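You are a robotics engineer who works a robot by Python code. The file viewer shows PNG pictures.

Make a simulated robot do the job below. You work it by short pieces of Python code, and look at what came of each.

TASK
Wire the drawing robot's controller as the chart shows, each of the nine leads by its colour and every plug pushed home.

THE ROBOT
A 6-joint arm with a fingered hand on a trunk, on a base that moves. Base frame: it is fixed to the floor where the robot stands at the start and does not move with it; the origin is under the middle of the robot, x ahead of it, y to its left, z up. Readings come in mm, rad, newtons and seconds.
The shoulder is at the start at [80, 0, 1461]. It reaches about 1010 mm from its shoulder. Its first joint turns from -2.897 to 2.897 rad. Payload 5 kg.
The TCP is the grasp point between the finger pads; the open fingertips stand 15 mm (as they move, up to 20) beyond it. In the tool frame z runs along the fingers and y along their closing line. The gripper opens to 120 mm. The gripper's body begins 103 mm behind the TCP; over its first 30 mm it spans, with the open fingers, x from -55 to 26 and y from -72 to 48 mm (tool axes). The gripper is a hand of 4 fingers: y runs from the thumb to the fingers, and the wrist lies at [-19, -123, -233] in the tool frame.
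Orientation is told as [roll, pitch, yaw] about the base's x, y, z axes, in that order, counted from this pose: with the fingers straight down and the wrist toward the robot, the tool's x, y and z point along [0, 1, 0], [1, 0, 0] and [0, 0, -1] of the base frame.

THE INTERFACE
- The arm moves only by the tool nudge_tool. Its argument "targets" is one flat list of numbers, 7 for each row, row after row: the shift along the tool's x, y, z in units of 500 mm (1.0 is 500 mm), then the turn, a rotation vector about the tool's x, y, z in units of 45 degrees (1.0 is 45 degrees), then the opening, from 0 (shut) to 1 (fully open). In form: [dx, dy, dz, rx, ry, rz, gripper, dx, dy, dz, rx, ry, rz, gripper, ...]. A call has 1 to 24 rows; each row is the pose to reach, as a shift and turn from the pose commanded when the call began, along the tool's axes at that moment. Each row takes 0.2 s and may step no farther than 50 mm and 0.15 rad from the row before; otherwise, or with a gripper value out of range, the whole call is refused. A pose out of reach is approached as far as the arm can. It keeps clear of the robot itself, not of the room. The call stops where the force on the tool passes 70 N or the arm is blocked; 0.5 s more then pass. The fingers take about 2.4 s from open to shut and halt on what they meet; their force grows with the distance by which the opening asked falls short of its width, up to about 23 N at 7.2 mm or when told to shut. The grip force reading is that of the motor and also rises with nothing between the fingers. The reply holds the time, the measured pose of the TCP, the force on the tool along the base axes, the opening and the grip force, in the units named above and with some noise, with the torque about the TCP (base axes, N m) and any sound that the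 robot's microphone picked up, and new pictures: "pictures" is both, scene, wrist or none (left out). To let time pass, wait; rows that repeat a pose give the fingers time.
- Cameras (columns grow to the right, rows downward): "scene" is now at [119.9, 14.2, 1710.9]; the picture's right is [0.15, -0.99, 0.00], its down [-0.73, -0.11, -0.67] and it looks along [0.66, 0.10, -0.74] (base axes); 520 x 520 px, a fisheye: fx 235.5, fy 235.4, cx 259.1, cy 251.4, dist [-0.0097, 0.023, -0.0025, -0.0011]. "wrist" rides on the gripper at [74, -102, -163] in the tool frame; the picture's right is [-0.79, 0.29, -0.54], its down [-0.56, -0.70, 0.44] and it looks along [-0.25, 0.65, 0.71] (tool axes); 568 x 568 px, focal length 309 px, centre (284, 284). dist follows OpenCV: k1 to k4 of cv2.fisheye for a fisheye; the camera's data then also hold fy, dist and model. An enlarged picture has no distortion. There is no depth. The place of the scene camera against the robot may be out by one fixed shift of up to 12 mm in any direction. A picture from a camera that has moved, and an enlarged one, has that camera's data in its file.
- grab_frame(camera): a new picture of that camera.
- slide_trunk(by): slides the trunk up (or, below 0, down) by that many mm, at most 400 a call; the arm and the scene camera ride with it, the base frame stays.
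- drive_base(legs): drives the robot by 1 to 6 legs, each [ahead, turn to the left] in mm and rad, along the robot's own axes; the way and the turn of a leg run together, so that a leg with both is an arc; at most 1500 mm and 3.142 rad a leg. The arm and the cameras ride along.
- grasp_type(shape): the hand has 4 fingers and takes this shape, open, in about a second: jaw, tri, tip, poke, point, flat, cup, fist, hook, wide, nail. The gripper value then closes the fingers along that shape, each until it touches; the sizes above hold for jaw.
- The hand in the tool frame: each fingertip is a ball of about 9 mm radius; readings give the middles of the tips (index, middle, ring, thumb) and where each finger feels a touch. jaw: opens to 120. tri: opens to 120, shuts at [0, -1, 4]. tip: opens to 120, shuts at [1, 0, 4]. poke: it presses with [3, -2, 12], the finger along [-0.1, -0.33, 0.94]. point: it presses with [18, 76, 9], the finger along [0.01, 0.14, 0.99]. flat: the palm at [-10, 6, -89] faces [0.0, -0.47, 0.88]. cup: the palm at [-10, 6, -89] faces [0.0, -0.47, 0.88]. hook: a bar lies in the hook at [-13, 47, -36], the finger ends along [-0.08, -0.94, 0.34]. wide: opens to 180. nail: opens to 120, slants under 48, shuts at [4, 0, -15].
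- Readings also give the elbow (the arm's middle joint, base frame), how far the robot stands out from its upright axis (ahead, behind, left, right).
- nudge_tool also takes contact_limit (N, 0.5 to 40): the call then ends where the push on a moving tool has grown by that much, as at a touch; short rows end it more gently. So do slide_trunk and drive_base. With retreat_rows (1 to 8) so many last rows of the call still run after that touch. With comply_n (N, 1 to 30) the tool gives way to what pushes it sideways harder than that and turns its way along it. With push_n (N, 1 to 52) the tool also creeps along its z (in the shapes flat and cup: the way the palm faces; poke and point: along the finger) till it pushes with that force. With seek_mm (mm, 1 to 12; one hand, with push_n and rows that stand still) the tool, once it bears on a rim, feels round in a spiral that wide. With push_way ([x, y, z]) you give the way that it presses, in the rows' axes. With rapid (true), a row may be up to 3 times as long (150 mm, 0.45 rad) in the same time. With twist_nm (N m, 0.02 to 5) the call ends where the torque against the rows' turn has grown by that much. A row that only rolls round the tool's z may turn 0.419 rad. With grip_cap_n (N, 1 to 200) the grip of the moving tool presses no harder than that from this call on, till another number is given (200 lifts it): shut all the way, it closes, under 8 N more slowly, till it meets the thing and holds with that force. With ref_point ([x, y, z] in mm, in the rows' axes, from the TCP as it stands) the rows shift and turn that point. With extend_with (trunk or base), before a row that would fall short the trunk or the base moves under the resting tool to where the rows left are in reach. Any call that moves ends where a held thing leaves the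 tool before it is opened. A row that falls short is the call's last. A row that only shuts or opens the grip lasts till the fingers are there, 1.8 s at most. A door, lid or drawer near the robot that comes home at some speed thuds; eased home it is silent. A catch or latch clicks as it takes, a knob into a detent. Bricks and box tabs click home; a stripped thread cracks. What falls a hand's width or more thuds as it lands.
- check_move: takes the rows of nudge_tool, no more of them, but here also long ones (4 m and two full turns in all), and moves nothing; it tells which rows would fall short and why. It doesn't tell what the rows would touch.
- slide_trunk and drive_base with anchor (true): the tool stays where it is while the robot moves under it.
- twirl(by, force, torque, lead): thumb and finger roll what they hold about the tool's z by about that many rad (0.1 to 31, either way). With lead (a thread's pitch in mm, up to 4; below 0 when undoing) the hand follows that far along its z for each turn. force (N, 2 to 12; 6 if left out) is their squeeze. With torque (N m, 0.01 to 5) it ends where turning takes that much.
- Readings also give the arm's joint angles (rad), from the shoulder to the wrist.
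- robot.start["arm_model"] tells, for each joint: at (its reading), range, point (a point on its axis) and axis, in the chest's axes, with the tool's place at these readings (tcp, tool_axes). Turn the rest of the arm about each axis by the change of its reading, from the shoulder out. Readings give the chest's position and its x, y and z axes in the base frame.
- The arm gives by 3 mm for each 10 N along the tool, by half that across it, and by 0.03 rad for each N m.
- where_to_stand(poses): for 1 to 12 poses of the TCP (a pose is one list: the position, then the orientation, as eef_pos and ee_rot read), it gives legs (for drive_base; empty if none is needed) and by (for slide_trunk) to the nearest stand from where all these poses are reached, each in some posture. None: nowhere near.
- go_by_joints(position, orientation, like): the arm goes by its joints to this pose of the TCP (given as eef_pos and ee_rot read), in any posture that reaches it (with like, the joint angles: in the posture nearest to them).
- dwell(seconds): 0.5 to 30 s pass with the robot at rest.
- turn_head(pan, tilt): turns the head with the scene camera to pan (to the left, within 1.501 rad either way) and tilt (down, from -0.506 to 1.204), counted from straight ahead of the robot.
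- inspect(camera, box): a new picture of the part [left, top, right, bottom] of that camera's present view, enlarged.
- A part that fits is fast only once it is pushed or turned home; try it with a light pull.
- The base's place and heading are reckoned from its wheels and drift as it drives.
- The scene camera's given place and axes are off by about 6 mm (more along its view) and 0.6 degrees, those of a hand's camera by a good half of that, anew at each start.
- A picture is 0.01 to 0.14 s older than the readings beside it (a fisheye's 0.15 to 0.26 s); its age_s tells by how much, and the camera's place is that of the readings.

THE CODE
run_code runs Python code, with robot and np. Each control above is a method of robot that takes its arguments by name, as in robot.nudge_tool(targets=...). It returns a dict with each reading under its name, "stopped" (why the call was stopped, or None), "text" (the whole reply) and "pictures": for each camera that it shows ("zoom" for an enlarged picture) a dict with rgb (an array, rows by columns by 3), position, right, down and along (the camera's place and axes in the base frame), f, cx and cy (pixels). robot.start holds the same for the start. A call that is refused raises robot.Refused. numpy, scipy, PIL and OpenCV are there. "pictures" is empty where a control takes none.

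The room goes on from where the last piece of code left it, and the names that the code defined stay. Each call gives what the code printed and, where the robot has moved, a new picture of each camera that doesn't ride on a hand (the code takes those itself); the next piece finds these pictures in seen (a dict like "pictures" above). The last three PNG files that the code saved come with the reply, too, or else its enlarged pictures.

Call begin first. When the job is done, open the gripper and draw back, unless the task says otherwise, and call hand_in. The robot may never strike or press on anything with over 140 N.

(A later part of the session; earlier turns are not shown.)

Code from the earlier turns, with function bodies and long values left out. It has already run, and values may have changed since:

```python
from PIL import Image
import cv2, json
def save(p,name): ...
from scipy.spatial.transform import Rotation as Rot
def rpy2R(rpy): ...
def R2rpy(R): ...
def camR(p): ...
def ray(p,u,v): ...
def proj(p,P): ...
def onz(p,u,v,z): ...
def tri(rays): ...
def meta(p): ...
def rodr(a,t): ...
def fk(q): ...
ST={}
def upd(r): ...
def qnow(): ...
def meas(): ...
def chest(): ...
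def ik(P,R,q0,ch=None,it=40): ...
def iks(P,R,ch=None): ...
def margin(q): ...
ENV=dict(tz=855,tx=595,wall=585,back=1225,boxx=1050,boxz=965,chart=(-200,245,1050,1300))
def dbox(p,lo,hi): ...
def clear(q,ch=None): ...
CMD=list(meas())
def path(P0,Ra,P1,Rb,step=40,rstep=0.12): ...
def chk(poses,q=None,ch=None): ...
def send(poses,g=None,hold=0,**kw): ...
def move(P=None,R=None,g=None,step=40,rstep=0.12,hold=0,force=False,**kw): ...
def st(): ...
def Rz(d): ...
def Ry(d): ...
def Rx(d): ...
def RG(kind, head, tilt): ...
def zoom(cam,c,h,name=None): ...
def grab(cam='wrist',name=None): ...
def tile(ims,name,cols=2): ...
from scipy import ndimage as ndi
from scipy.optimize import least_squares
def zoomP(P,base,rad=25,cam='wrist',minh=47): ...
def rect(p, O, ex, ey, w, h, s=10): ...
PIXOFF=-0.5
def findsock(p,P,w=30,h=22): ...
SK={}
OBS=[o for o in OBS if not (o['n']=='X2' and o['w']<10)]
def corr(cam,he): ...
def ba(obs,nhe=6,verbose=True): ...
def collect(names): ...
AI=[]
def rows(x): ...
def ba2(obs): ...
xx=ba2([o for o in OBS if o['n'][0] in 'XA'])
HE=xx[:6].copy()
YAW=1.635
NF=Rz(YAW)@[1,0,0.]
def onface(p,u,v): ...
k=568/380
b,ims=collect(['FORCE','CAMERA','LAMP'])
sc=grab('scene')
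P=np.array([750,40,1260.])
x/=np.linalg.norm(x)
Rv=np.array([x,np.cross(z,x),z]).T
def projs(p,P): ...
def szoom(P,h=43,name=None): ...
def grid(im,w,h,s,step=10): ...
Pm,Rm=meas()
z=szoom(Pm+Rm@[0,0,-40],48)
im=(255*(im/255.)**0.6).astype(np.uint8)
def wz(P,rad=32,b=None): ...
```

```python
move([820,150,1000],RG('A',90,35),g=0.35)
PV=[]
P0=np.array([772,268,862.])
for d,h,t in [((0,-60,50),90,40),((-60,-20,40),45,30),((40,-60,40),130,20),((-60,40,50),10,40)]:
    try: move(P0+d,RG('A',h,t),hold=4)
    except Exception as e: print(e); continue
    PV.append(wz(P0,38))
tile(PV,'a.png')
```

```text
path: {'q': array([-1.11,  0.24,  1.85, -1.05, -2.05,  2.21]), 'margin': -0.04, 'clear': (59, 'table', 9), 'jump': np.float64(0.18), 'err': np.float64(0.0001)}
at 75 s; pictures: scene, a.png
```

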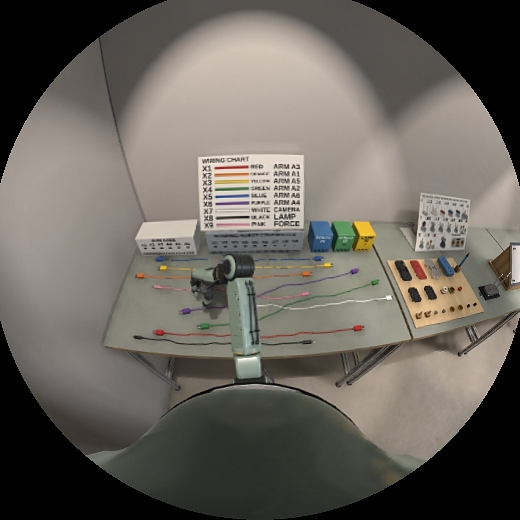

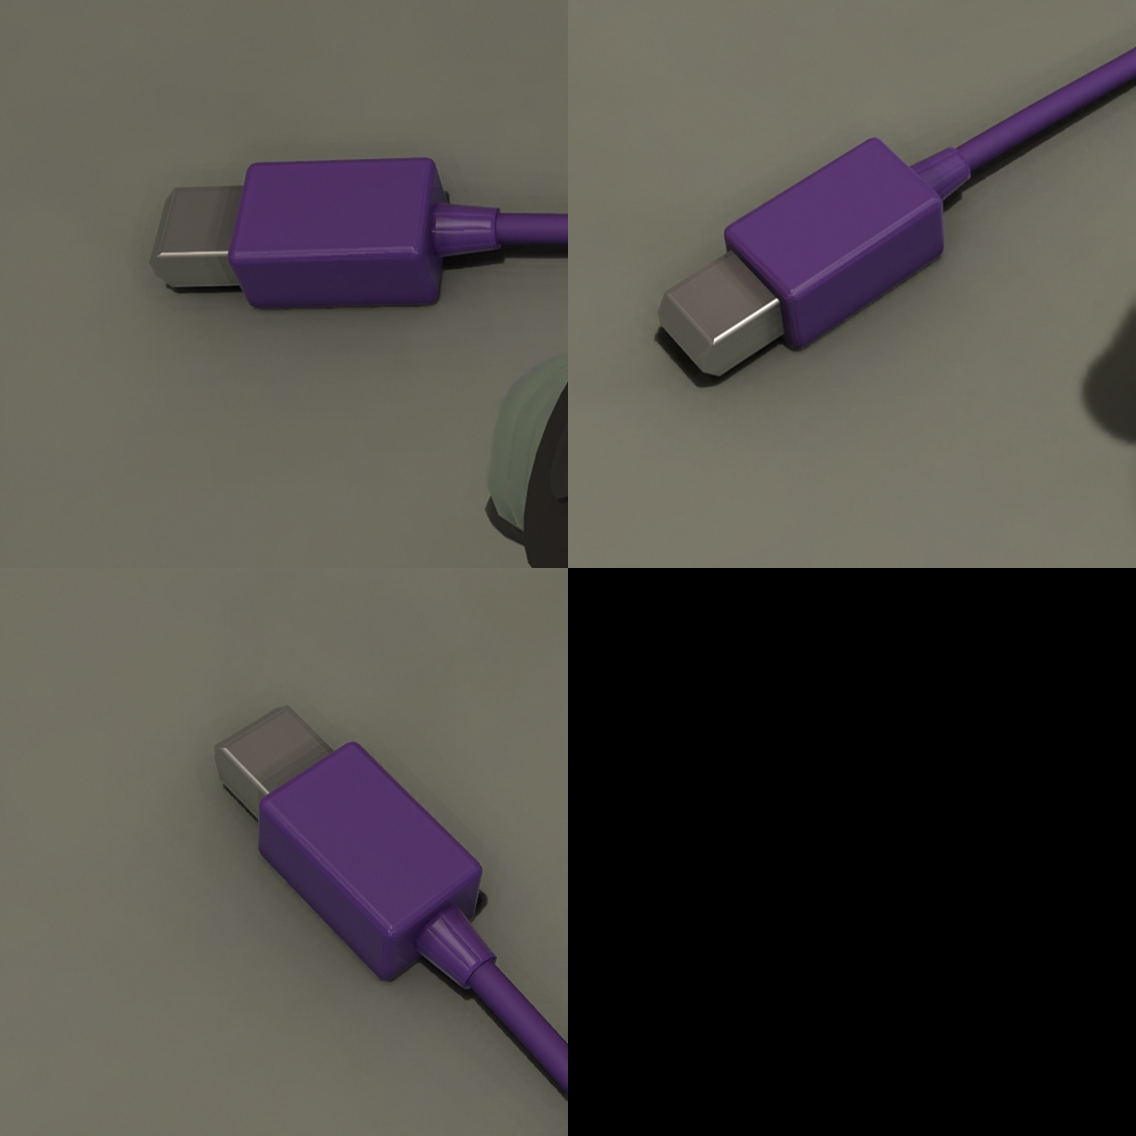

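```python
from scipy.spatial import ConvexHull
_s=np.array([[np.cos(a)*np.cos(b),np.sin(a)*np.cos(b),np.sin(b)] for a in np.linspace(0,np.pi/2,4) for b in np.linspace(0,np.pi/2,4)])
SG=np.array([[i,j,k] for i in(-1,1) for j in(-1,1) for k in(-1,1)])
def ring(x,r,n=32): a=np.arange(n)*2*np.pi/n; return np.c_[np.full(n,x),r*np.cos(a),r*np.sin(a)]
def parts(D):
    if D['kind']=='box':
        L,W,H,r=D['L'],D['W'],D['H'],D['r']
        body=np.concatenate([(np.array([L/2-r,W/2-r,H/2-r])+r*_s)*s for s in SG])+[-L/2,0,0]
        c=D['c'];w=D['w']/2;h=D['h']/2
        tip=np.array([[x,j*(w-k),l*(h-k)] for x,k in[(0,0),(D['T']-D['cl'],0),(D['T'],c)] for j in(-1,1) for l in(-1,1)])
    else:
        L,r=D['L'],D['r'];R=D['W']/2
        body=np.concatenate([ring(0,R-r),ring(-r*.3,R-r*.3),ring(-r,R),ring(-L+r,R),ring(-L+r*.3,R-r*.3),ring(-L,R-r)])
        tip=np.concatenate([ring(0,D['w']/2),ring(D['T']-D['cl'],D['w']/2),ring(D['T'],D['w']/2-D['c'])])
    rel=np.concatenate([ring(-L,D['r1']),ring(-L-D['RL'],D['r2'])])
    return [body,tip,rel]
DIM={'box':dict(kind='box',L=27,W=17,H=12,r=1.3,w=12,h=8,T=12,c=1.2,cl=2,r1=3.3,r2=2.6,RL=9)}
def samples(p,P,R,D,which=(0,),sp=5,occ=None):
    ps=parts(D); uv=[proj(p,q@R.T+P) for q in ps]; hs=[ConvexHull(u) for u in uv]; out=[]
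    for k in which:
        v=hs[k].vertices; acc=0
        for a,b in zip(v,np.roll(v,-1)):
            e=uv[k][b]-uv[k][a]; l=np.linalg.norm(e); n=np.array([e[1],-e[0]])/max(l,1e-9)
            while acc<l:
                t=acc/l; u=uv[k][a]+e*t; acc+=sp
                if any((hs[j].equations@np.r_[u,1]).max()<4 for j in range(3) if j!=k): continue
                if occ is not None and occ(u): continue
                out.append((k,a,b,t,u[0],u[1],n[0],n[1]))
            acc-=l
    return np.array(out)
def featimg(p,col):
    im=cv2.GaussianBlur(np.asarray(p['rgb']).astype(np.float32),(0,0),1.0)
    if col in('white','black'):
        g=np.log(im.mean(2)+10); return g if col=='white' else -g
    ch=im/(im.sum(2,keepdims=True)+20); c=np.array(COL[col],float); c=c/c.sum()-np.array([.35,.35,.30]); c-=c.mean(); c/=np.linalg.norm(c)
    return ((ch-ch.mean(2,keepdims=True))@c).astype(np.float32)*4
COL=dict(purple=(88,45,108),red=(165,40,35),orange=(200,95,30),yellow=(200,160,25),green=(40,110,45),blue=(30,65,130),pink=(200,110,130))
def edges(F,S,rng,thr=0.02):
    d=np.arange(-rng,rng+.01,.5); X=S[:,4:5]+S[:,6:7]*d+PIXOFF;Y=S[:,5:6]+S[:,7:8]*d+PIXOFF
    v=cv2.remap(F,X.astype(np.float32),Y.astype(np.float32),cv2.INTER_LINEAR,borderMode=cv2.BORDER_REPLICATE)
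    g=-np.gradient(ndi.gaussian_filter1d(v,1.5,axis=1),axis=1)*2
    i=np.clip((g*np.exp(-.5*(d/rng)**2)).argmax(1),1,len(d)-2);k=np.arange(len(S))
    a,b,c=g[k,i-1],g[k,i],g[k,i+1]; off=d[i]+.5*np.clip((a-c)/(2*(a-2*b+c)-1e-9),-1,1)
    ok=(b>thr)&(np.abs(off)<rng-.8)
    return S[ok],S[ok,4:6]+S[ok,6:8]*off[ok,None]
def pts3(S,D):
    ps=parts(D); return np.array([ps[int(k)][int(a)]*(1-t)+ps[int(k)][int(b)]*t for k,a,b,t in S[:,:4]])
def fitplug(views,P,R,D,col,dims=(),sigP=(20,20,20),sigR=(20,20,20),rngs=(30,20,12,8,5,4),occ=None,sigV=0.5,prior=None):
    # pose priors are in the plug's own axes, about the start pose
    Fs=[featimg(v,col) for v in views]; D=dict(D); nv=len(views); nd=len(dims)
    x=np.r_[np.zeros(6),[D[k] for k in dims],np.zeros(3*nv if nv>1 else 0)]; C0=np.array([-D['L']/2,0,0])
    def un(x):
        R2=R@Rot.from_rotvec(np.radians(x[3:6])).as_matrix(); P2=P+R@C0+R@x[:3]-R2@C0; D2=dict(D); D2.update(zip(dims,x[6:6+nd]))
        return P2,R2,D2,(x[6+nd:].reshape(-1,3) if nv>1 else np.zeros((1,3)))
    for rng in rngs:
        P2,R2,D2,o=un(x); E=[edges(F,samples(v,P2+o[i],R2,D2,occ=occ),rng) for i,(v,F) in enumerate(zip(views,Fs))]
        fix=None if nd else [pts3(S,D2) for S,_ in E]
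        sc=max(0.6,rng/5)
        def res(x):
            P2,R2,D2,o=un(x); out=[]
            for i,(S,U) in enumerate(E):
                e=((proj(views[i],(fix[i] if fix else pts3(S,D2))@R2.T+P2+o[i])-U)*S[:,6:8]).sum(1)/sc
                out.append(np.sign(e)*np.sqrt(np.log1p(e*e)))
            out+= [x[:3]/sigP,x[3:6]/sigR,o.ravel()/sigV]
            if prior: out.append(np.atleast_1d(prior(P2,R2)))
            return np.concatenate(out)
        s=least_squares(res,x,max_nfev=15); x=s.x
    P2,R2,D2,o=un(x); n=sum(len(S) for S,_ in E); e=np.sqrt(np.expm1(s.fun[:n]**2))*sc
    return dict(P=P2,R=R2,D=D2,o=o,n=n,good=int((e<1).sum()),med=float(np.median(e)),E=E,x=x)
def draw(p,P,R,D,E=None,gam=0.8):
    im=(255*(np.asarray(p['rgb'])/255.)**gam).astype(np.uint8).copy()
    for q in parts(D):
        u=proj(p,q@R.T+P)+PIXOFF; h=u[ConvexHull(u).vertices]; cv2.polylines(im,[(h*16).astype(np.int32)],True,(0,255,255),1,cv2.LINE_AA,4)
    if E is not None:
        for u in E[1]: cv2.circle(im,(int(u[0]),int(u[1])),1,(255,255,0),-1)
    return im
def hp(R): return np.degrees([np.arctan2(R[1,0],R[0,0]),np.arcsin(R[2,0]),np.arcsin(R[2,1])]).round(1)
a,e=tri([ray(PV[0],238,205),ray(PV[1],762-568,262),ray(PV[2],308,772-568)]); b,e2=tri([ray(PV[0],434,203),ray(PV[1],908-568,168),ray(PV[2],436,902-568)]); print(a,e,b,e2)
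h=np.degrees(np.arctan2(*(a-b)[[1,0]]))
f=fitplug(PV,a-[0,0,6],Rz(h),DIM['box'],'purple',dims=('L','W','H','r'))
print(f['P'],hp(f['R']),f['D'],f['o'],f['n'],f['good'],f['med'])
tile([draw(v,f['P']+f['o'][i],f['R'],f['D'],f['E'][i]) for i,v in enumerate(PV)],'a.png')
```

```text
[779.95 278.26 863.8 ] [1.6, 0.67, 1.04] [787.89 252.56 862.47] [1.49, 0.5, 1.11]
[780.18 279.22 856.32] [105.7  -0.2  -0.1] {'kind': 'box', 'L': np.float64(27.87716707291389), 'W': np.float64(16.740274992271473), 'H': np.float64(14.15372167942548), 'r': np.float64(1.5398212118351833), 'w': 12, 'h': 8, 'T': 12, 'c': 1.2, 'cl': 2, 'r1': 3.3, 'r2': 2.6, 'RL': 9} [[ 1.04  0.41  0.17]
 [-0.26  0.19 -0.18]
 [-0.77 -0.6   0.  ]] 294 290 0.08656981543598893
at 75 s; pictures: a.png
```

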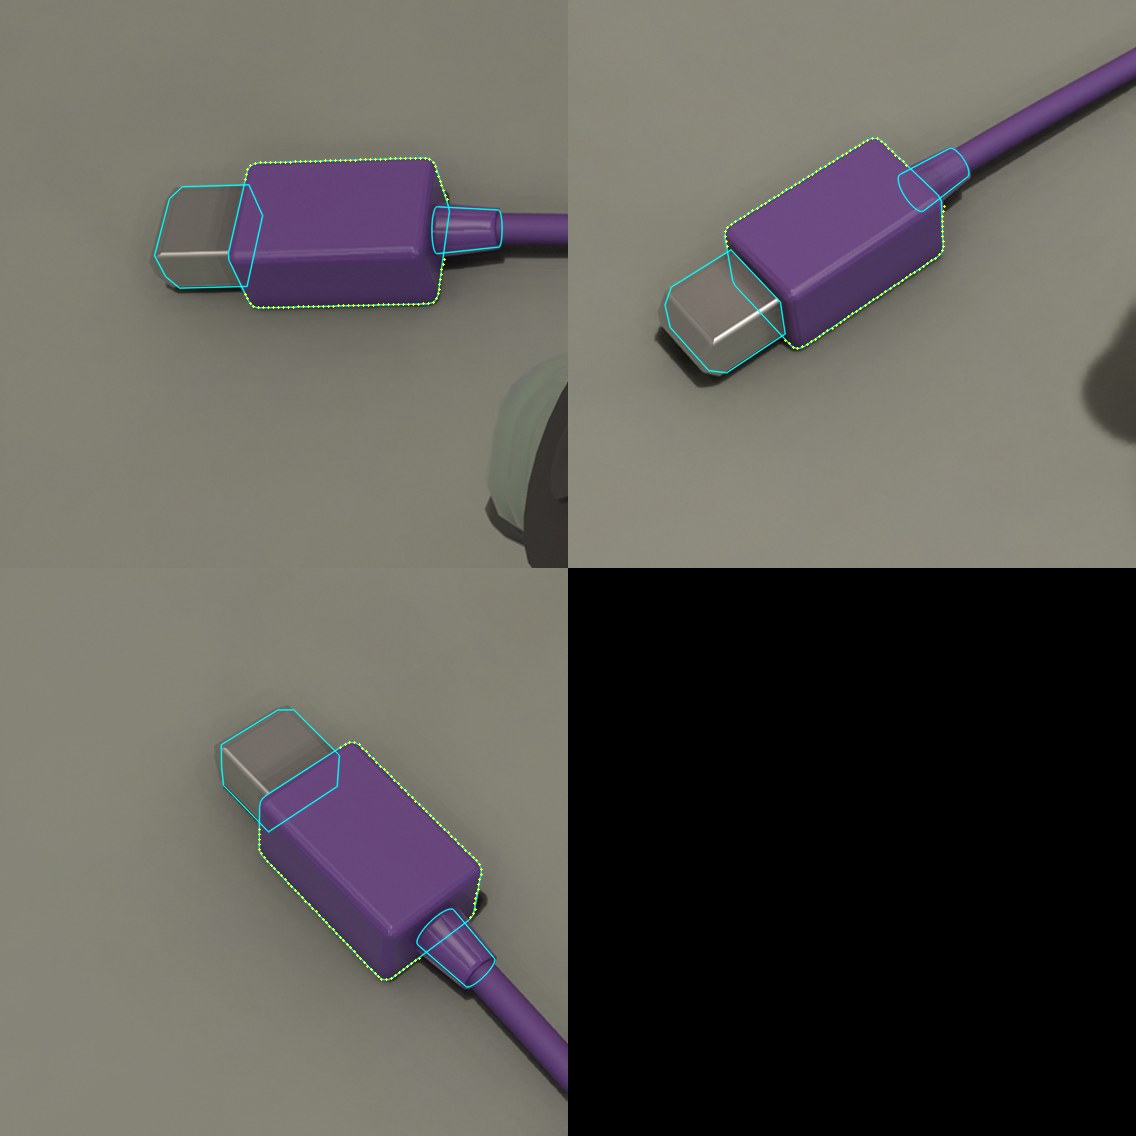

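```python
DIM['box'].update(L=27.9,W=16.75,H=14.15,r=1.54,T=13,cl=2.3,c=1.2,RL=8.8,w=12,h=8.2)
TZ=849.6; ENV['tz']=850; ENV['boxx']=1068
KIND={c:'box' for c in COL}
def goto(P=None,R=None,tol=0.3,n=3,**kw):
    P=np.array(meas()[0] if P is None else P,float); R=meas()[1] if R is None else R
    Pm,Rm=meas()
    if np.linalg.norm(P-Pm)<15: r=move(CMD[0]+P-Pm,R@Rm.T@CMD[1],hold=2,**kw)
    else: r=move(P,R,hold=2,**kw)
    for i in range(n):
        if r['stopped']: break
        Pm,Rm=meas(); dr=np.degrees(np.linalg.norm(Rot.from_matrix(R@Rm.T).as_rotvec()))
        if np.linalg.norm(P-Pm)<tol and dr<0.4: break
        r=move(CMD[0]+(P-Pm)*0.8,R@Rm.T@CMD[1],hold=2,**{**kw,'force':True})
    return r
def thumbocc(v):
    Pm,Rm=meas(); t=np.array(ST['fingertips'][3]); ch=[(t,10.5),(t+[0,-12,-23],13.5),(t+[3,-21,-63],17),(t+[8,-17,-90],22)]
    sp=[]
    for (a,ra),(b,rb) in zip(ch,ch[1:]):
        for s in np.linspace(0,1,8):
            Q=Pm+Rm@(a*(1-s)+b*s); sp.append(np.r_[proj(v,Q),(ra*(1-s)+rb*s)*v['f']/((Q-v['position'])@v['along'])*1.05])
    sp=np.array(sp)
    return lambda u:(np.hypot(*(sp[:,:2]-u).T)<sp[:,2]).any()
def blob(v,col,C,zc):
    F=featimg(v,col); d=(C-v['position'])@v['along']; s=v['f']/d
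    m=(F>np.median(F)+0.45*(np.percentile(F,98.5)-np.median(F))).astype(np.uint8)
    k=int(8.0*s)|1; m=cv2.morphologyEx(m,cv2.MORPH_OPEN,cv2.getStructuringElement(cv2.MORPH_ELLIPSE,(k,k)))
    L,n=ndi.label(m)
    if n==0: return None
    cs=[onz(v,c[1]+.5,c[0]+.5,zc) for c in ndi.center_of_mass(m,L,range(1,n+1))]
    return min(cs,key=lambda c:np.linalg.norm(c-C))
def ontable(col,C,head,rad=45,dh=(0,-20,20),v=None):
    D=DIM[KIND[col]]; zc=TZ+D['H']/2; C=np.array([C[0],C[1],zc],float)
    v=wz(C,rad) if v is None else v
    c=blob(v,col,C,zc); c=C if c is None else c; occ=thumbocc(v); best=None
    for d in dh:
        R=Rz(head+d); f=fitplug([v],c+R@[D['L']/2,0,0],R,D,col,sigP=(10,10,.15),sigR=(.5 if D['kind']=='box' else .01,.5,20),occ=occ)
        if best is None or f['good']>best['good']: best=f
        if f['good']>0.85*f['n'] and f['good']>40: break
    f=best; f['C']=f['P']-f['R'][:,0]*D['L']/2; f['h']=hp(f['R'])[0]; f['im']=draw(v,f['P'],f['R'],D,f['E'][0]); f['col']=col
    print(col,'centre',f['C'],'hpr',hp(f['R']),'fit',f['good'],f['n'],round(f['med'],2),'to face',round((SK['X1']-f['C'])@NF,1))
    return f
goto([985,410,915],RG('A',90,35),g=0.27); st()
b=grab(name='b.png')
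fb=ontable('blue',[1025,445],90); fy=ontable('yellow',[980,410],90); fo=ontable('orange',[930,510],90); tile([fb['im'],fy['im']],'a.png')
```

```text
t 78.8 pos [986.2 408.4 915.2] dP [ 0.24  1.2  -2.28] dR [-0.14  0.11  0.29] F [0.5, -0.8, 0.5] gap 32.1 gf 0.1 q [-0.45  0.59  1.32  0.18 -1.08  0.64]
blue centre [1039.67  447.38  856.51] hpr [90.4 -0.5 -0.3] fit 86 87 0.19 to face 30.7
Traceback (most recent call last):
  File "code23", line 45, in <module>
    fb=ontable('blue',[1025,445],90); fy=ontable('yellow',[980,410],90); fo=ontable('orange',[930,510],90); tile([fb['im'],fy['im']],'a.png')
                                         ~~~~~~~^^^^^^^^^^^^^^^^^^^^^^^
  File "code23", line 37, in ontable
    R=Rz(head+d); f=fitplug([v],c+R@[D['L']/2,0,0],R,D,col,sigP=(10,10,.15),sigR=(.5 if D['kind']=='box' else .01,.5,20),occ=occ)
                    ~~~~~~~^^^^^^^^^^^^^^^^^^^^^^^^^^^^^^^^^^^^^^^^^^^^^^^^^^^^^^^^^^^^^^^^^^^^^^^^^^^^^^^^^^^^^^^^^^^^^^^^^^^^^^
  File "code22", line 57, in fitplug
    P2,R2,D2,o=un(x); E=[edges(F,samples(v,P2+o[i],R2,D2,occ=occ),rng) for i,(v,F) in enumerate(zip(views,Fs))]
                         ~~~~~^^^^^^^^^^^^^^^^^^^^^^^^^^^^^^^^^^^^^^^^
  File "code22", line 40, in edges
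    d=np.arange(-rng,rng+.01,.5); X=S[:,4:5]+S[:,6:7]*d+PIXOFF;Y=S[:,5:6]+S[:,7:8]*d+PIXOFF
                                    ~^^^^^^^
IndexError: too many indices for array: array is 1-dimensional, but 2 were indexed
at 79 s; pictures: scene, b.png
```

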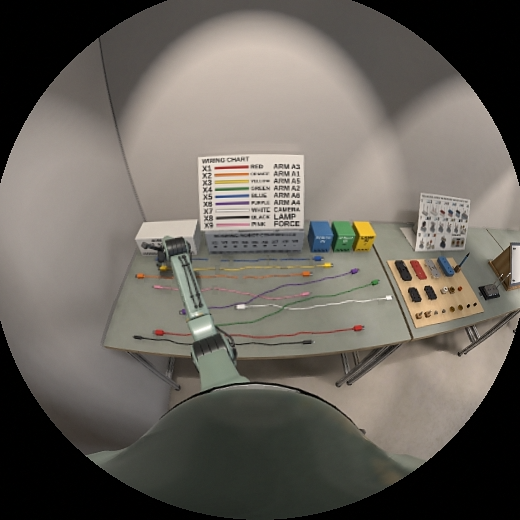

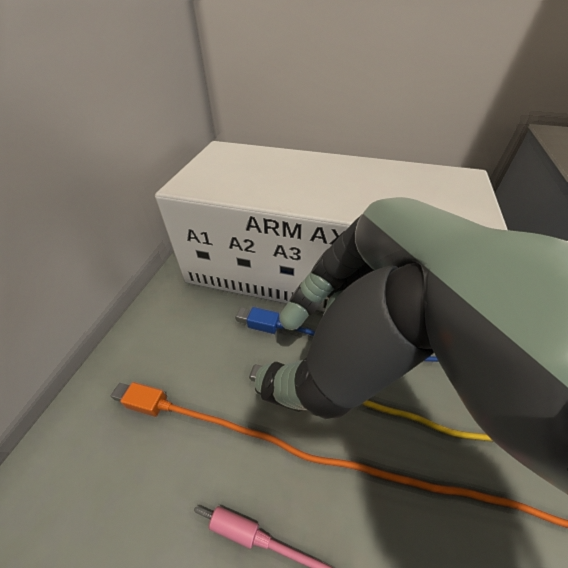

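```python
for d in [(0,0,0),(0,0,0),(1,0,0),(1,0,0),(-1,0,0),(-1,0,0),(0,1,0),(0,1,0),(0,-1,0),(0,-1,0),(0,0,1),(0,0,1),(0,0,-1),(0,0,-1),(0,0,0),(0,-20,0),(0,0,0),(0,0,0),(0,20,0),(0,0,0),(0,0,0)]:
    move(CMD[0]+d,hold=2); Pm,Rm=meas(); print(d,ST['time_s'],Pm,Pm-CMD[0],np.degrees(Rot.from_matrix(Rm@CMD[1].T).as_rotvec()))
```

```text
(0, 0, 0) 79.5 [986.2 408.4 915.1] [ 0.24  1.2  -2.38] [-0.14  0.11  0.29]
(0, 0, 0) 80.2 [986.2 408.4 915. ] [ 0.24  1.2  -2.48] [-0.14  0.11  0.29]
(1, 0, 0) 80.9 [987.4 409.8 915. ] [ 0.44  2.6  -2.48] [-0.14  0.11  0.29]
(1, 0, 0) 81.6 [987.3 408.4 915.1] [-0.66  1.2  -2.38] [-0.14  0.11  0.29]
(-1, 0, 0) 82.3 [986.6 408.5 915.7] [-0.36  1.3  -1.78] [-0.14  0.11  0.29]
(-1, 0, 0) 83.0 [984.9 407.9 915.6] [-1.06  0.7  -1.88] [-0.14  0.11  0.29]
(0, 1, 0) 83.7 [984.9 407.8 915.6] [-1.06 -0.4  -1.88] [-0.14  0.11  0.29]
(0, 1, 0) 84.4 [986.1 409.6 916.6] [ 0.14  0.4  -0.88] [-0.14  0.11  0.29]
(0, -1, 0) 85.1 [985.2 408.9 916.5] [-0.76  0.7  -0.98] [-0.14  0.11  0.29]
(0, -1, 0) 85.8 [986.3 407.6 916.8] [ 0.34  0.4  -0.68] [-0.14  0.11  0.29]
(0, 0, 1) 86.5 [985.8 409.  917.5] [-0.16  1.8  -0.98] [-0.14  0.11  0.29]
(0, 0, 1) 87.2 [986.3 408.2 917.7] [ 0.34  1.   -1.78] [-0.14  0.11  0.29]
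(0, 0, -1) 87.9 [985.9 407.5 917.5] [-0.06  0.3  -0.98] [-0.14  0.11  0.29]
(0, 0, -1) 88.6 [986.  406.2 916.5] [ 0.04 -1.   -0.98] [-0.14  0.11  0.29]
(0, 0, 0) 89.3 [986.1 406.2 916.5] [ 0.14 -1.   -0.98] [-0.14  0.11  0.29]
(0, -20, 0) 90.2 [985.3 388.7 915.6] [-0.66  1.5  -1.88] [-0.14  0.11  0.29]
(0, 0, 0) 90.8 [985.3 388.2 915.8] [-0.66  1.   -1.68] [-0.14  0.11  0.29]
(0, 0, 0) 91.5 [985.4 388.3 915.9] [-0.56  1.1  -1.58] [-0.14  0.11  0.29]
(0, 20, 0) 92.6 [985.6 408.2 914.7] [-0.36  1.   -2.78] [-0.14  0.23  0.29]
(0, 0, 0) 93.2 [985.6 407.9 915.1] [-0.36  0.7  -2.38] [-0.14  0.11  0.29]
(0, 0, 0) 93.9 [985.6 407.9 915. ] [-0.36  0.7  -2.48] [-0.14  0.11  0.29]
at 94 s; pictures: scene
```

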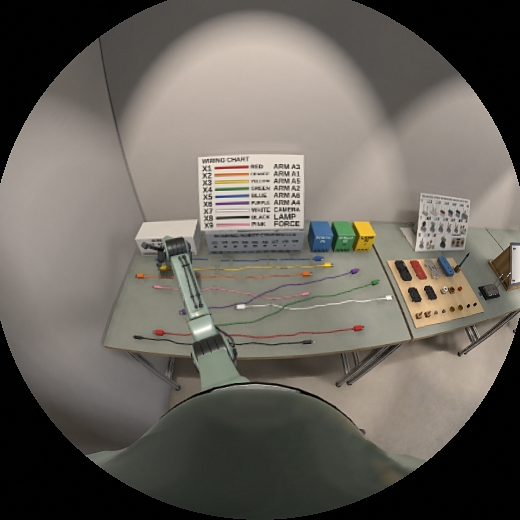

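```python
def seesock(n,b=None):
    v=wz(SK[n],25,b)
    if v is None: return None
    s,im=findsock(v,SK[n])
    if s is None: return None
    s['Q']=onface(v,*s['uv']); s['v']=v; return s
for d in [(0,0,0),(1,0,0),(1,0,0),(-1,0,0),(-1,0,0),(0,1,0),(0,1,0),(0,-1,0),(0,-1,0),(0,0,1),(0,0,1),(0,0,-1),(0,0,-1),(0,-20,0),(0,20,0)]:
    move(CMD[0]+d,hold=3); Pm,Rm=meas(); s=seesock('A2'); print(d,Pm-CMD[0],s['Q']-SK['A2'])
```

```text
(0, 0, 0) [-0.36  0.7  -2.48] [-0.04  0.83 -1.37]
(1, 0, 0) [-1.16  0.9  -2.08] [-0.01 -0.12  0.37]
(1, 0, 0) [ 0.44  1.3  -1.88] [-0.04  0.86  0.19]
(-1, 0, 0) [-0.16  2.3  -2.28] [-0.08  2.16 -0.67]
(-1, 0, 0) [ 0.74 -0.2  -3.18] [ 0.02 -1.07  1.39]
(0, 1, 0) [-0.96  0.7  -2.28] [-0.04  0.93 -0.76]
(0, 1, 0) [-0.46  0.1  -0.98] [-0.02  0.27  0.24]
(0, -1, 0) [-0.56  0.4  -1.78] [ 0.   -0.67  0.4 ]
(0, -1, 0) [ 0.34  2.3  -1.78] [-0.03  0.39 -2.75]
(0, 0, 1) [ 1.24  1.4  -2.38] [-0.06  1.71 -1.88]
(0, 0, 1) [ 0.04  1.6  -2.38] [-0.03  0.59  0.05]
(0, 0, -1) [ 0.84  1.   -3.48] [ 0.03 -1.41 -0.64]
(0, 0, -1) [ 0.14  0.8  -1.78] [ 0.01 -0.78  0.33]
(0, -20, 0) [-1.26  0.5  -1.78] [ 0.01 -0.69  2.58]
(0, 20, 0) [-1.26 -0.2  -1.48] [ 0.   -0.54 -2.57]
at 108 s; pictures: scene, 372_zoom.png, 375_zoom.png, 378_zoom.png
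```

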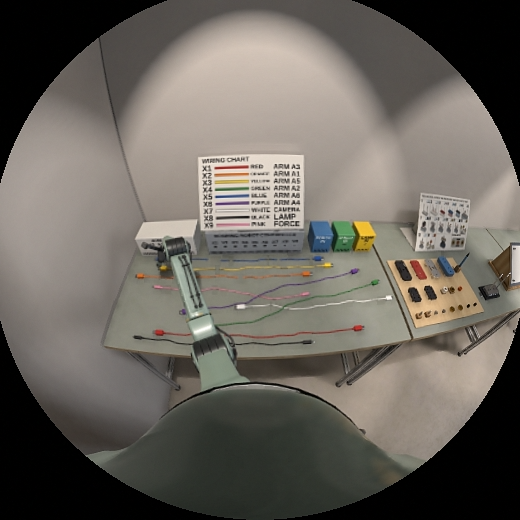

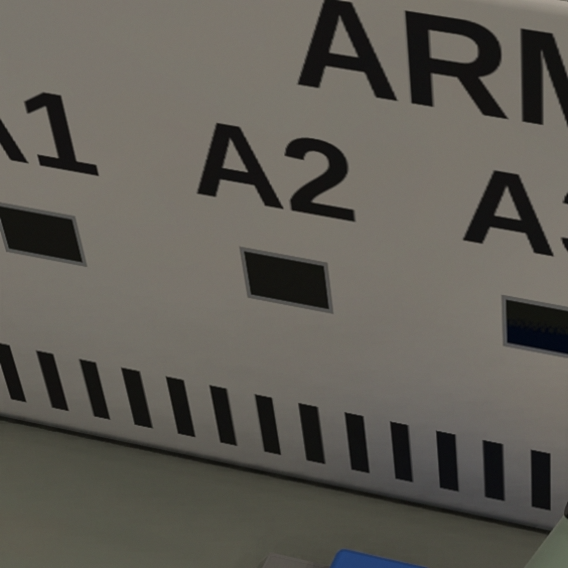

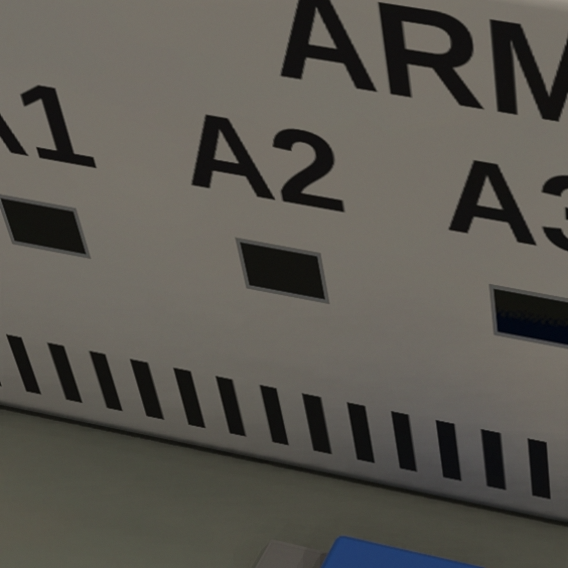

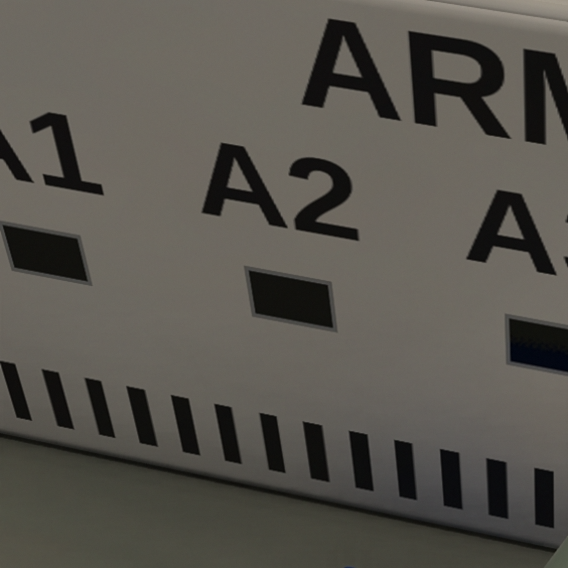

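```python
def camfix(names,b=None):
    b=corr(grab(),HE) if b is None else b; A=np.zeros((3,3));y=np.zeros(3);n=0
    for k in names:
        s=seesock(k,b)
        if s is None: continue
        o,d=ray(s['v'],*s['uv']); M=np.eye(3)-np.outer(d,d); A+=M; y+=M@(SK[k]-o); n+=1
    return np.linalg.solve(A+1e-5*np.eye(3),y),b
T=[]
for d in [(0,0,0),(1,0,0),(1,0,0),(-1,0,0),(-1,0,0),(0,1,0),(0,1,0),(0,-1,0),(0,-1,0),(0,0,1),(0,0,1),(0,0,-1),(0,0,-1),(0,-20,0),(0,20,0)]:
    move(CMD[0]+d,hold=3); Pm,Rm=meas(); c,b=camfix(['A1','A2','A3']); ct=b['position']-CMD[1]@[74,-102,-163]
    print(d,'read-cmd',Pm-CMD[0],'cam-cmd',ct-CMD[0],'true-cmd',ct+c-CMD[0],'camR',np.degrees(Rot.from_matrix(camR(b).T@CMD[1]).as_rotvec()))
save(b,'a.png')
```

```text
(0, 0, 0) read-cmd [-1.36 -0.1  -1.68] cam-cmd [-8.86 -1.67  0.9 ] true-cmd [-7.92 -0.58  2.51] camR [  34.51  -48.3  -140.12]
(1, 0, 0) read-cmd [-0.86  0.   -1.98] cam-cmd [-7.36  0.22  0.59] true-cmd [-7.93 -0.93  1.8 ] camR [  34.33  -48.43 -140.14]
(1, 0, 0) read-cmd [-0.56  1.   -0.68] cam-cmd [-8.16  0.63  1.71] true-cmd [-7.68 -0.43  3.21] camR [  34.48  -48.29 -140.14]
(-1, 0, 0) read-cmd [ 0.04  1.1  -1.68] cam-cmd [-8.26 -0.58  1.29] true-cmd [-8.37 -0.66  2.44] camR [  34.48  -48.39 -139.99]
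(-1, 0, 0) read-cmd [-0.76 -0.8  -0.68] cam-cmd [-8.96 -1.17  2.79] true-cmd [-8.35 -1.54  2.32] camR [  34.46  -48.43 -140.08]
(0, 1, 0) read-cmd [ 0.84  0.8  -2.28] cam-cmd [-8.56 -1.28  1.8 ] true-cmd [-7.86 -1.46  2.34] camR [  34.45  -48.3  -140.08]
(0, 1, 0) read-cmd [-0.96  1.3  -2.68] cam-cmd [-7.86 -0.57  1.89] true-cmd [-8.09 -1.1   2.2 ] camR [  34.53  -48.35 -140.03]
(0, -1, 0) read-cmd [-0.26  0.5  -1.58] cam-cmd [-7.86 -0.78  0.5 ] true-cmd [-7.59 -1.19  1.91] camR [  34.44  -48.29 -140.11]
(0, -1, 0) read-cmd [-1.46  0.7  -1.68] cam-cmd [-7.26 -0.48  0.5 ] true-cmd [-7.62 -0.93  1.96] camR [  34.52  -48.25 -140.05]
(0, 0, 1) read-cmd [-0.76  0.7  -2.58] cam-cmd [-8.16 -0.38  1.29] true-cmd [-7.82 -0.92  1.84] camR [  34.46  -48.38 -140.06]
(0, 0, 1) read-cmd [-0.56 -1.   -2.38] cam-cmd [-7.05 -1.68  2.12] true-cmd [-7.3  -1.89  2.23] camR [  34.45  -48.21 -140.19]
(0, 0, -1) read-cmd [-0.06 -0.4  -2.88] cam-cmd [-8.06 -1.08  1.59] true-cmd [-7.89 -1.85  1.39] camR [  34.43  -48.41 -140.05]
(0, 0, -1) read-cmd [-0.06 -0.4  -1.78] cam-cmd [-8.06 -1.08  2.59] true-cmd [-7.87 -1.83  2.41] camR [  34.43  -48.42 -140.05]
(0, -20, 0) read-cmd [-2.06  1.4  -0.48] cam-cmd [-10.06  -0.08   3.19] true-cmd [-9.77 -0.74  2.97] camR [  34.44  -48.4  -140.05]
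(0, 20, 0) read-cmd [-1.06  0.4  -0.98] cam-cmd [-8.75 -0.98  2.32] true-cmd [-7.39 -1.48  3.23] camR [  34.5   -48.17 -140.12]
at 121 s; pictures: scene, a.png
```

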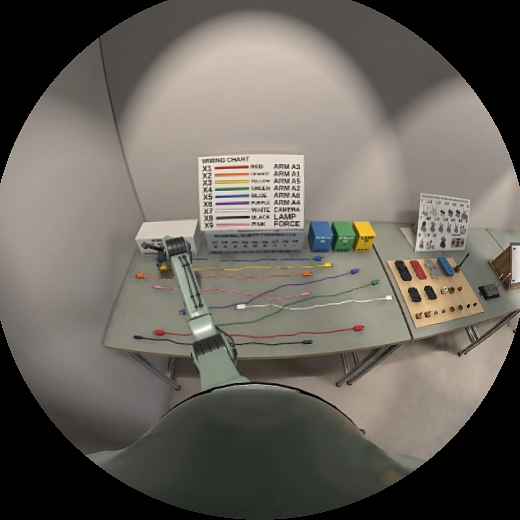

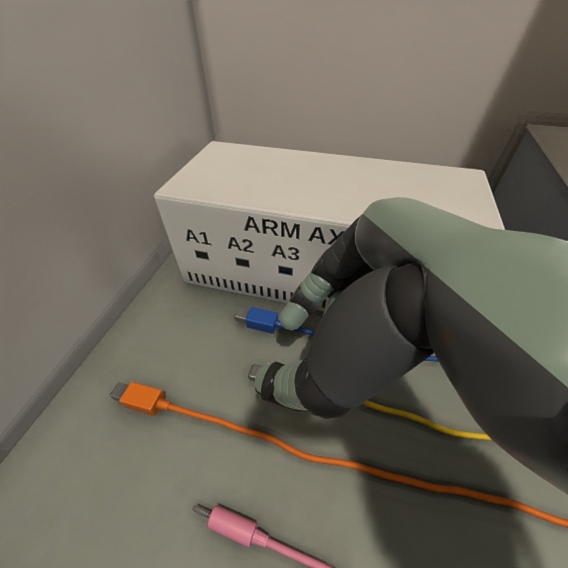

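```python
TT=[]
for i in range(24):
    move(CMD[0]+[(-1)**i*2,0,0],Rz((-1)**i*1.0)@CMD[1],hold=1); Pm,Rm=meas(); b=corr(grab(),HE)
    TT.append((Rm.T@(b['position']-Pm),Rm.T@camR(b)))
CT=np.mean([t[0] for t in TT],0); CR=Rot.from_matrix([t[1] for t in TT]).mean().as_matrix(); print(CT,np.std([t[0] for t in TT],0),CR)
def sync():
    # take the pose from both noisy readings
    Pm,Rm=meas(); b=corr(grab(),HE); R2=camR(b)@CR.T
    R=Rot.from_matrix([Rm,R2]).mean().as_matrix(); CMD[:]=[(Pm+b['position']-R@CT)/2,R]
def fixc(p):
    c=dict(p); c['position']=CMD[0]+CMD[1]@CT; c['right'],c['down'],c['along']=(CMD[1]@CR).T; return c
B0=meta(grab()); B0['rgb']=np.zeros((568,568,3),np.uint8)
def wz(P,rad=32,b=None):
    z=zoomP(P,fixc(B0),rad); return None if z is None else fixc(z)
def thumbocc(v):
    Pm,Rm=CMD; t=np.array(ST['fingertips'][3]); ch=[(t,10.5),(t+[0,-12,-23],13.5),(t+[3,-21,-63],17),(t+[8,-17,-90],22)]
    sp=[]
    for (a,ra),(b,rb) in zip(ch,ch[1:]):
        for s in np.linspace(0,1,8):
            Q=Pm+Rm@(a*(1-s)+b*s); sp.append(np.r_[proj(v,Q),(ra*(1-s)+rb*s)*v['f']/((Q-v['position'])@v['along'])*1.05])
    sp=np.array(sp)
    return lambda u:(np.hypot(*(sp[:,:2]-u).T)<sp[:,2]).any()
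def goto(P=None,R=None,**kw):
    P=np.array(CMD[0] if P is None else P,float); R=CMD[1] if R is None else R
    r=move(P,R,hold=2,**kw)
    if not r['stopped']:
        sync()
        if np.linalg.norm(P-CMD[0])>2.5: r=move(P,R,hold=2,**kw)
    return r
ims=[]
for g in (0.0,0.15,0.45):
    move(g=g,hold=8); sync(); t=np.array(ST['fingertips'][0]); Q=CMD[0]+CMD[1]@t; v=wz(Q,30); im=np.asarray(v['rgb']).astype(np.uint8).copy()
    for t in (ST['fingertips'][0],ST['fingertips'][3]):
        Q=CMD[0]+CMD[1]@t; u=proj(v,Q); cv2.circle(im,(int(u[0]),int(u[1])),int(9*v['f']/((Q-v['position'])@v['along'])),(255,0,0),1)
    ims.append(im); print(g,ST['finger_gap'],ST['fingertips'])
tile(ims,'a.png',3)
```

```text
[  74.86 -110.09 -166.35] [0.82 0.73 1.02] [[-0.79 -0.56 -0.24]
 [ 0.29 -0.69  0.66]
 [-0.54  0.45  0.71]]
0.0 0.2 [[2.2, 5.6, 5.3], [-10.7, -3.0, -68.6], [-33.5, -4.7, -78.2], [-0.6, -5.9, 3.1]]
0.15 16.5 [[0.9, 17.0, 4.7], [-11.5, -4.2, -55.4], [-33.5, -8.4, -65.9], [1.0, -18.5, 3.4]]
0.45 51.8 [[0.4, 36.2, 4.9], [-10.9, -4.3, -55.3], [-33.5, -8.4, -65.9], [0.0, -37.1, 3.4]]
at 143 s; pictures: scene, a.png
```

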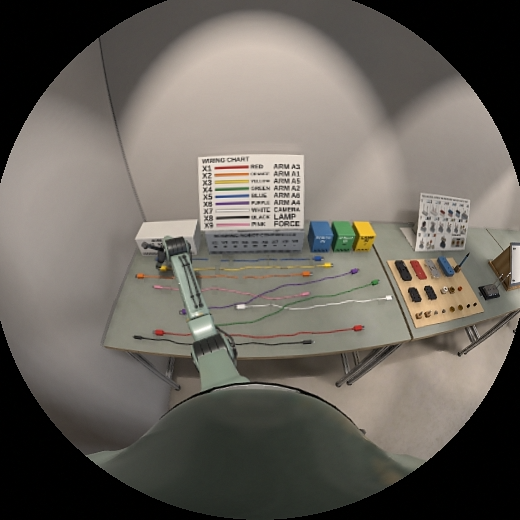

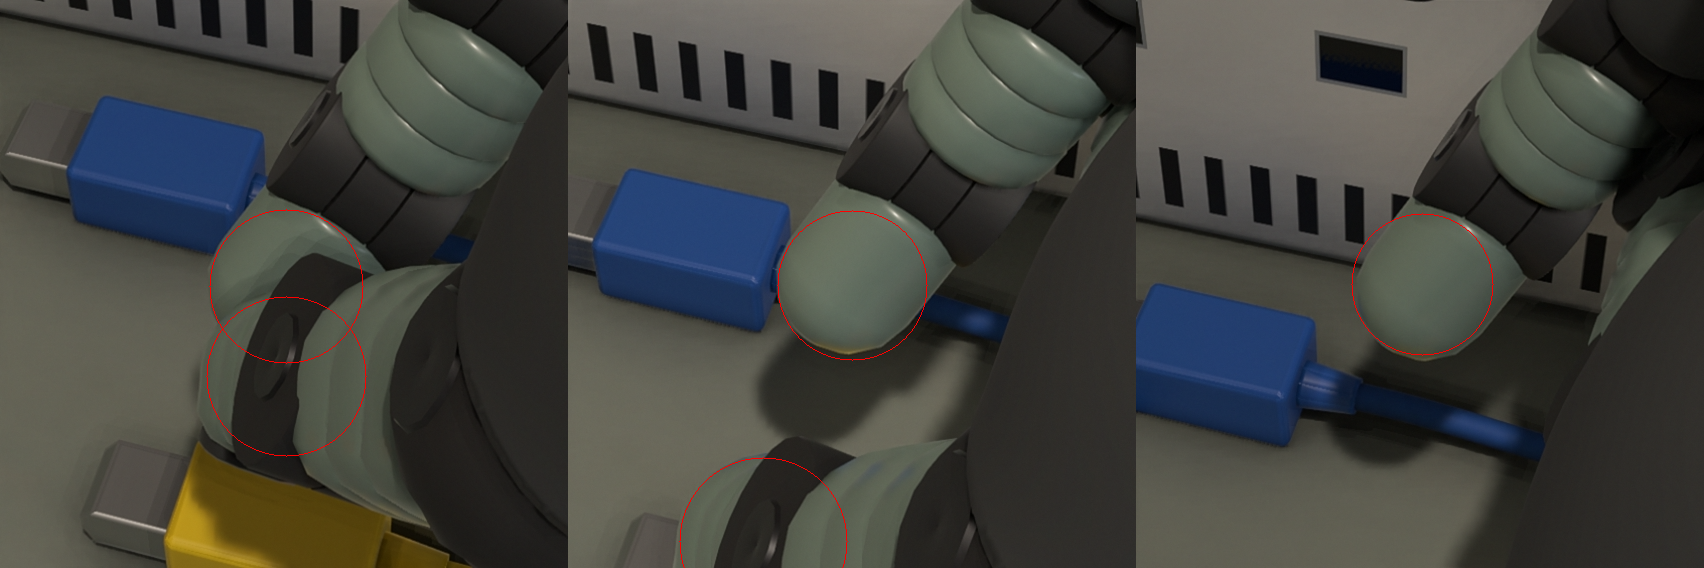

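```python
R=RG('A',45,40); ti=np.array([0.5,36.5,4.5])
tgt=np.array([1057.5,423,860.5])-R@ti
goto(tgt+[-25,-10,40],R); st()
fb=ontable('blue',fb['C'],90)
ball=fb['P']+fb['R']@[-37.5,-17.5,0]; ball[2]=860.5; print(ball,(SK['X1']-ball)@NF)
tgt=ball-R@ti
move(tgt+[0,0,22],contact_limit=4); r=move(tgt,contact_limit=3,step=5,hold=1); st()
a=wz(ball,50)
if not r['stopped']:
    r=move(tgt+[-24,2,0],contact_limit=4,step=5,hold=1); st()
b=wz(ball,50); tile([fb['im'],a,b],'a.png',3)
```

```text
t 145.0 pos [1005.7  436.5  903.4] dP [0.43 0.08 0.22] dR [-0.05  0.02  0.04] F [-0.5, -0.6, 0.3] gap 51.7 gf 0.0 q [-0.71  0.66  1.12 -0.67 -1.14  1.83]
blue centre [1041.54  448.42  856.63] hpr [90.9  0.2 -0.2] fit 86 90 0.1 to face 28.8
[1059.42  425.15  860.5 ] 11.601927518159833
STOPPED: stopped in row 6: the force on the tool changed by as much as was asked; the commanded pose now lies on the row's line, as far along as the tool got
t 148.6 pos [1030.4  449.6  866. ] dP [0. 0. 0.] dR [0. 0. 0.] F [1.2, -0.4, 1.3] gap 53.8 gf 0.1 q [-0.7   0.76  0.82 -0.73 -0.98  1.96]
at 149 s; pictures: scene, a.png
```

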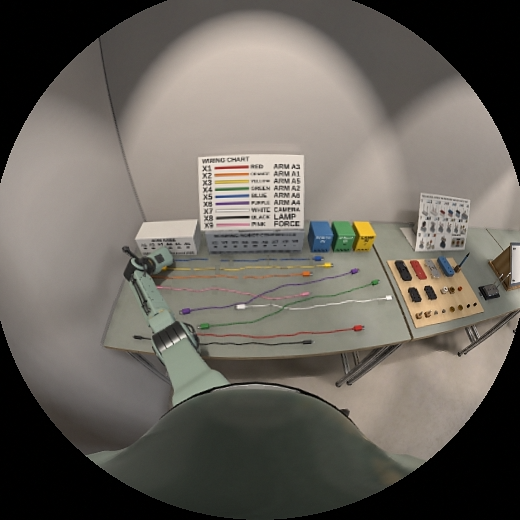

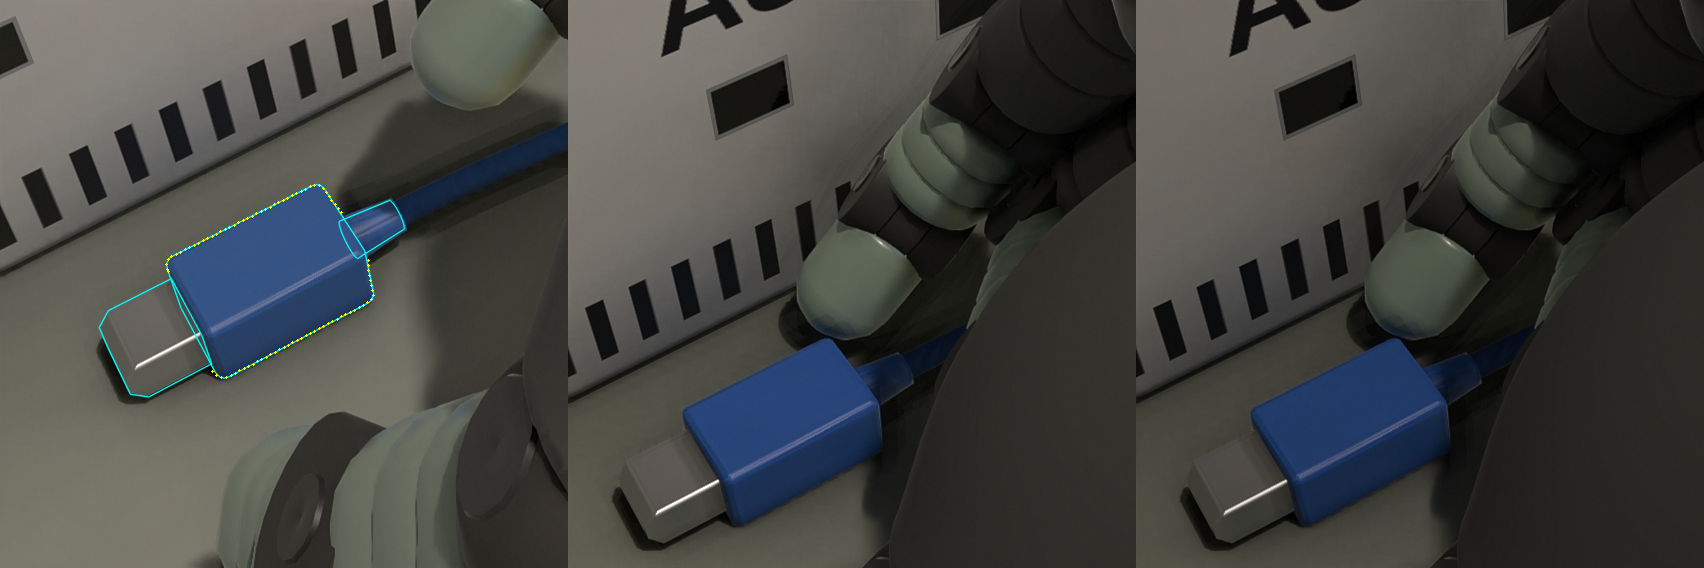

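```python
print(r['text']); print(tgt)
r=upd(robot.dwell(seconds=0.6)); print(r['text'])
save(szoom(CMD[0],43),'a.png'); save(grab(),'b.png')
```

```text
time_s: 148.6
eef_pos: [1030.4, 449.6, 866.0]
ee_rot: [0.707, -0.001, -0.785]
contact_force: [1.2, -0.4, 1.3]
torque: [0.01, -0.01, -0.01]
finger_gap: 53.8
gripper_force: 0.1
shape: tip
fingertips: [[0.4, 36.2, 4.9], [-10.9, -4.3, -55.3], [-33.5, -8.4, -65.9], [0.0, -37.1, 3.4]]
touch: [-, -, -, [-6.8, -40.2, 14.6]]
joint angles: [-0.702, 0.763, 0.0, 0.822, -0.733, -0.979, 1.96]
elbow: [565.3, 199.5, 1065.4]
joints allow a turn about the tool's z of: [0.524, -0.873]
trunk travel left (down, up): [-611.0, 229.0]
robot x, y, heading: [249.7, -1.1, -0.001]
stands out: [823.0, 296.0, 507.0, 338.0]
chest position: [249.9, -0.2, 1331.9]
chest axes: [[1.0, -0.0006, 0.0001], [0.0006, 1.0, 0.0], [-0.0001, 0.0, 1.0]]
head pan, tilt: [0.002, 0.798]
stopped in row 6: the force on the tool changed by as much as was asked; the commanded pose now lies on the row's line, as far along as the tool got
[1031.3   448.65  863.63]
time_s: 149.2
eef_pos: [1030.5, 449.6, 866.0]
ee_rot: [0.707, -0.001, -0.785]
contact_force: [-0.2, 0.0, 0.7]
mean force: [-0.05, -0.42, 0.97]
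torque: [0.04, -0.02, -0.01]
finger_gap: 54.2
gripper_force: 0.1
shape: tip
fingertips: [[0.4, 36.2, 4.9], [-10.9, -4.3, -55.3], [-33.5, -8.4, -65.9], [0.0, -37.1, 3.4]]
touch: [-, -, -, [-7.3, -40.3, 13.7]]
joint angles: [-0.702, 0.763, 0.0, 0.822, -0.733, -0.979, 1.96]
elbow: [567.4, 202.1, 1064.6]
trunk travel left (down, up): [-611.0, 229.0]
robot x, y, heading: [249.7, -1.1, -0.001]
stands out: [823.0, 296.0, 507.0, 338.0]
chest position: [250.0, -0.1, 1331.9]
chest axes: [[1.0, -0.0006, 0.0], [0.0006, 1.0, 0.0], [0.0, 0.0, 1.0]]
head pan, tilt: [0.002, 0.798]
at 149 s; pictures: scene, a.png, b.png
```

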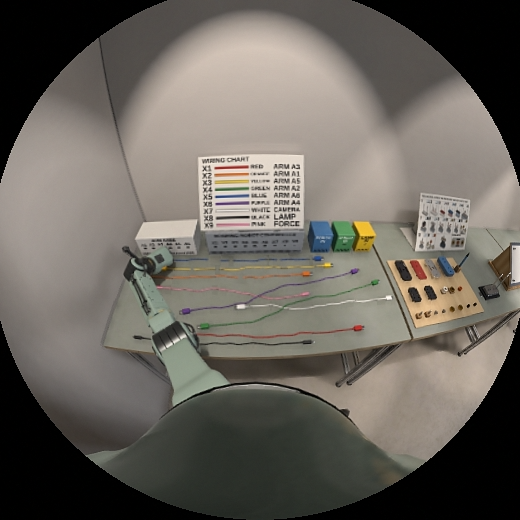

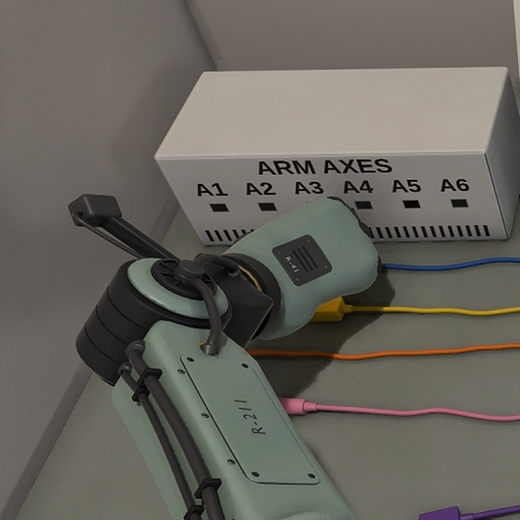

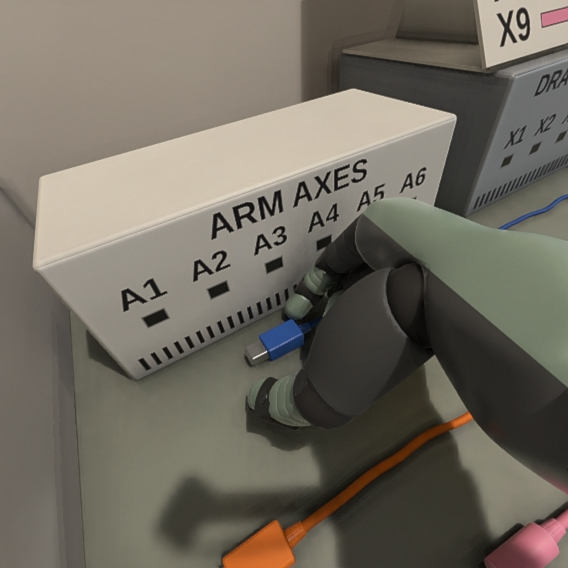

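```python
move(CMD[0]+[0,0,1.0]); 
r=move(CMD[0]+[-22,6,0],contact_limit=5,step=5,hold=1); st(); print(ST.get('touch'))
a=wz(ball,50)
move(CMD[0]+[2,-3,0]); move(CMD[0]+[0,0,25]); goto(CMD[0]+[-15,-15,10],g=0.25)
fb=ontable('blue',fb['C']+[-8,0,0],70); tile([a,fb['im']],'a.png')
```

```text
t 151.2 pos [1007.6  456.3  866.8] dP [-0.8  0.7 -0.2] dR [0. 0. 0.] F [-0.1, -0.8, 0.4] gap 54.3 gf 0.1 q [-0.73  0.71  0.92 -0.73 -1.03  1.95]
[None, None, [-42.0, 26.0, -33.2], None]
blue centre [1020.73  453.35  856.64] hpr [97.2  0.1 -0.1] fit 53 57 0.08 to face 49.5
at 153 s; pictures: scene, a.png
```

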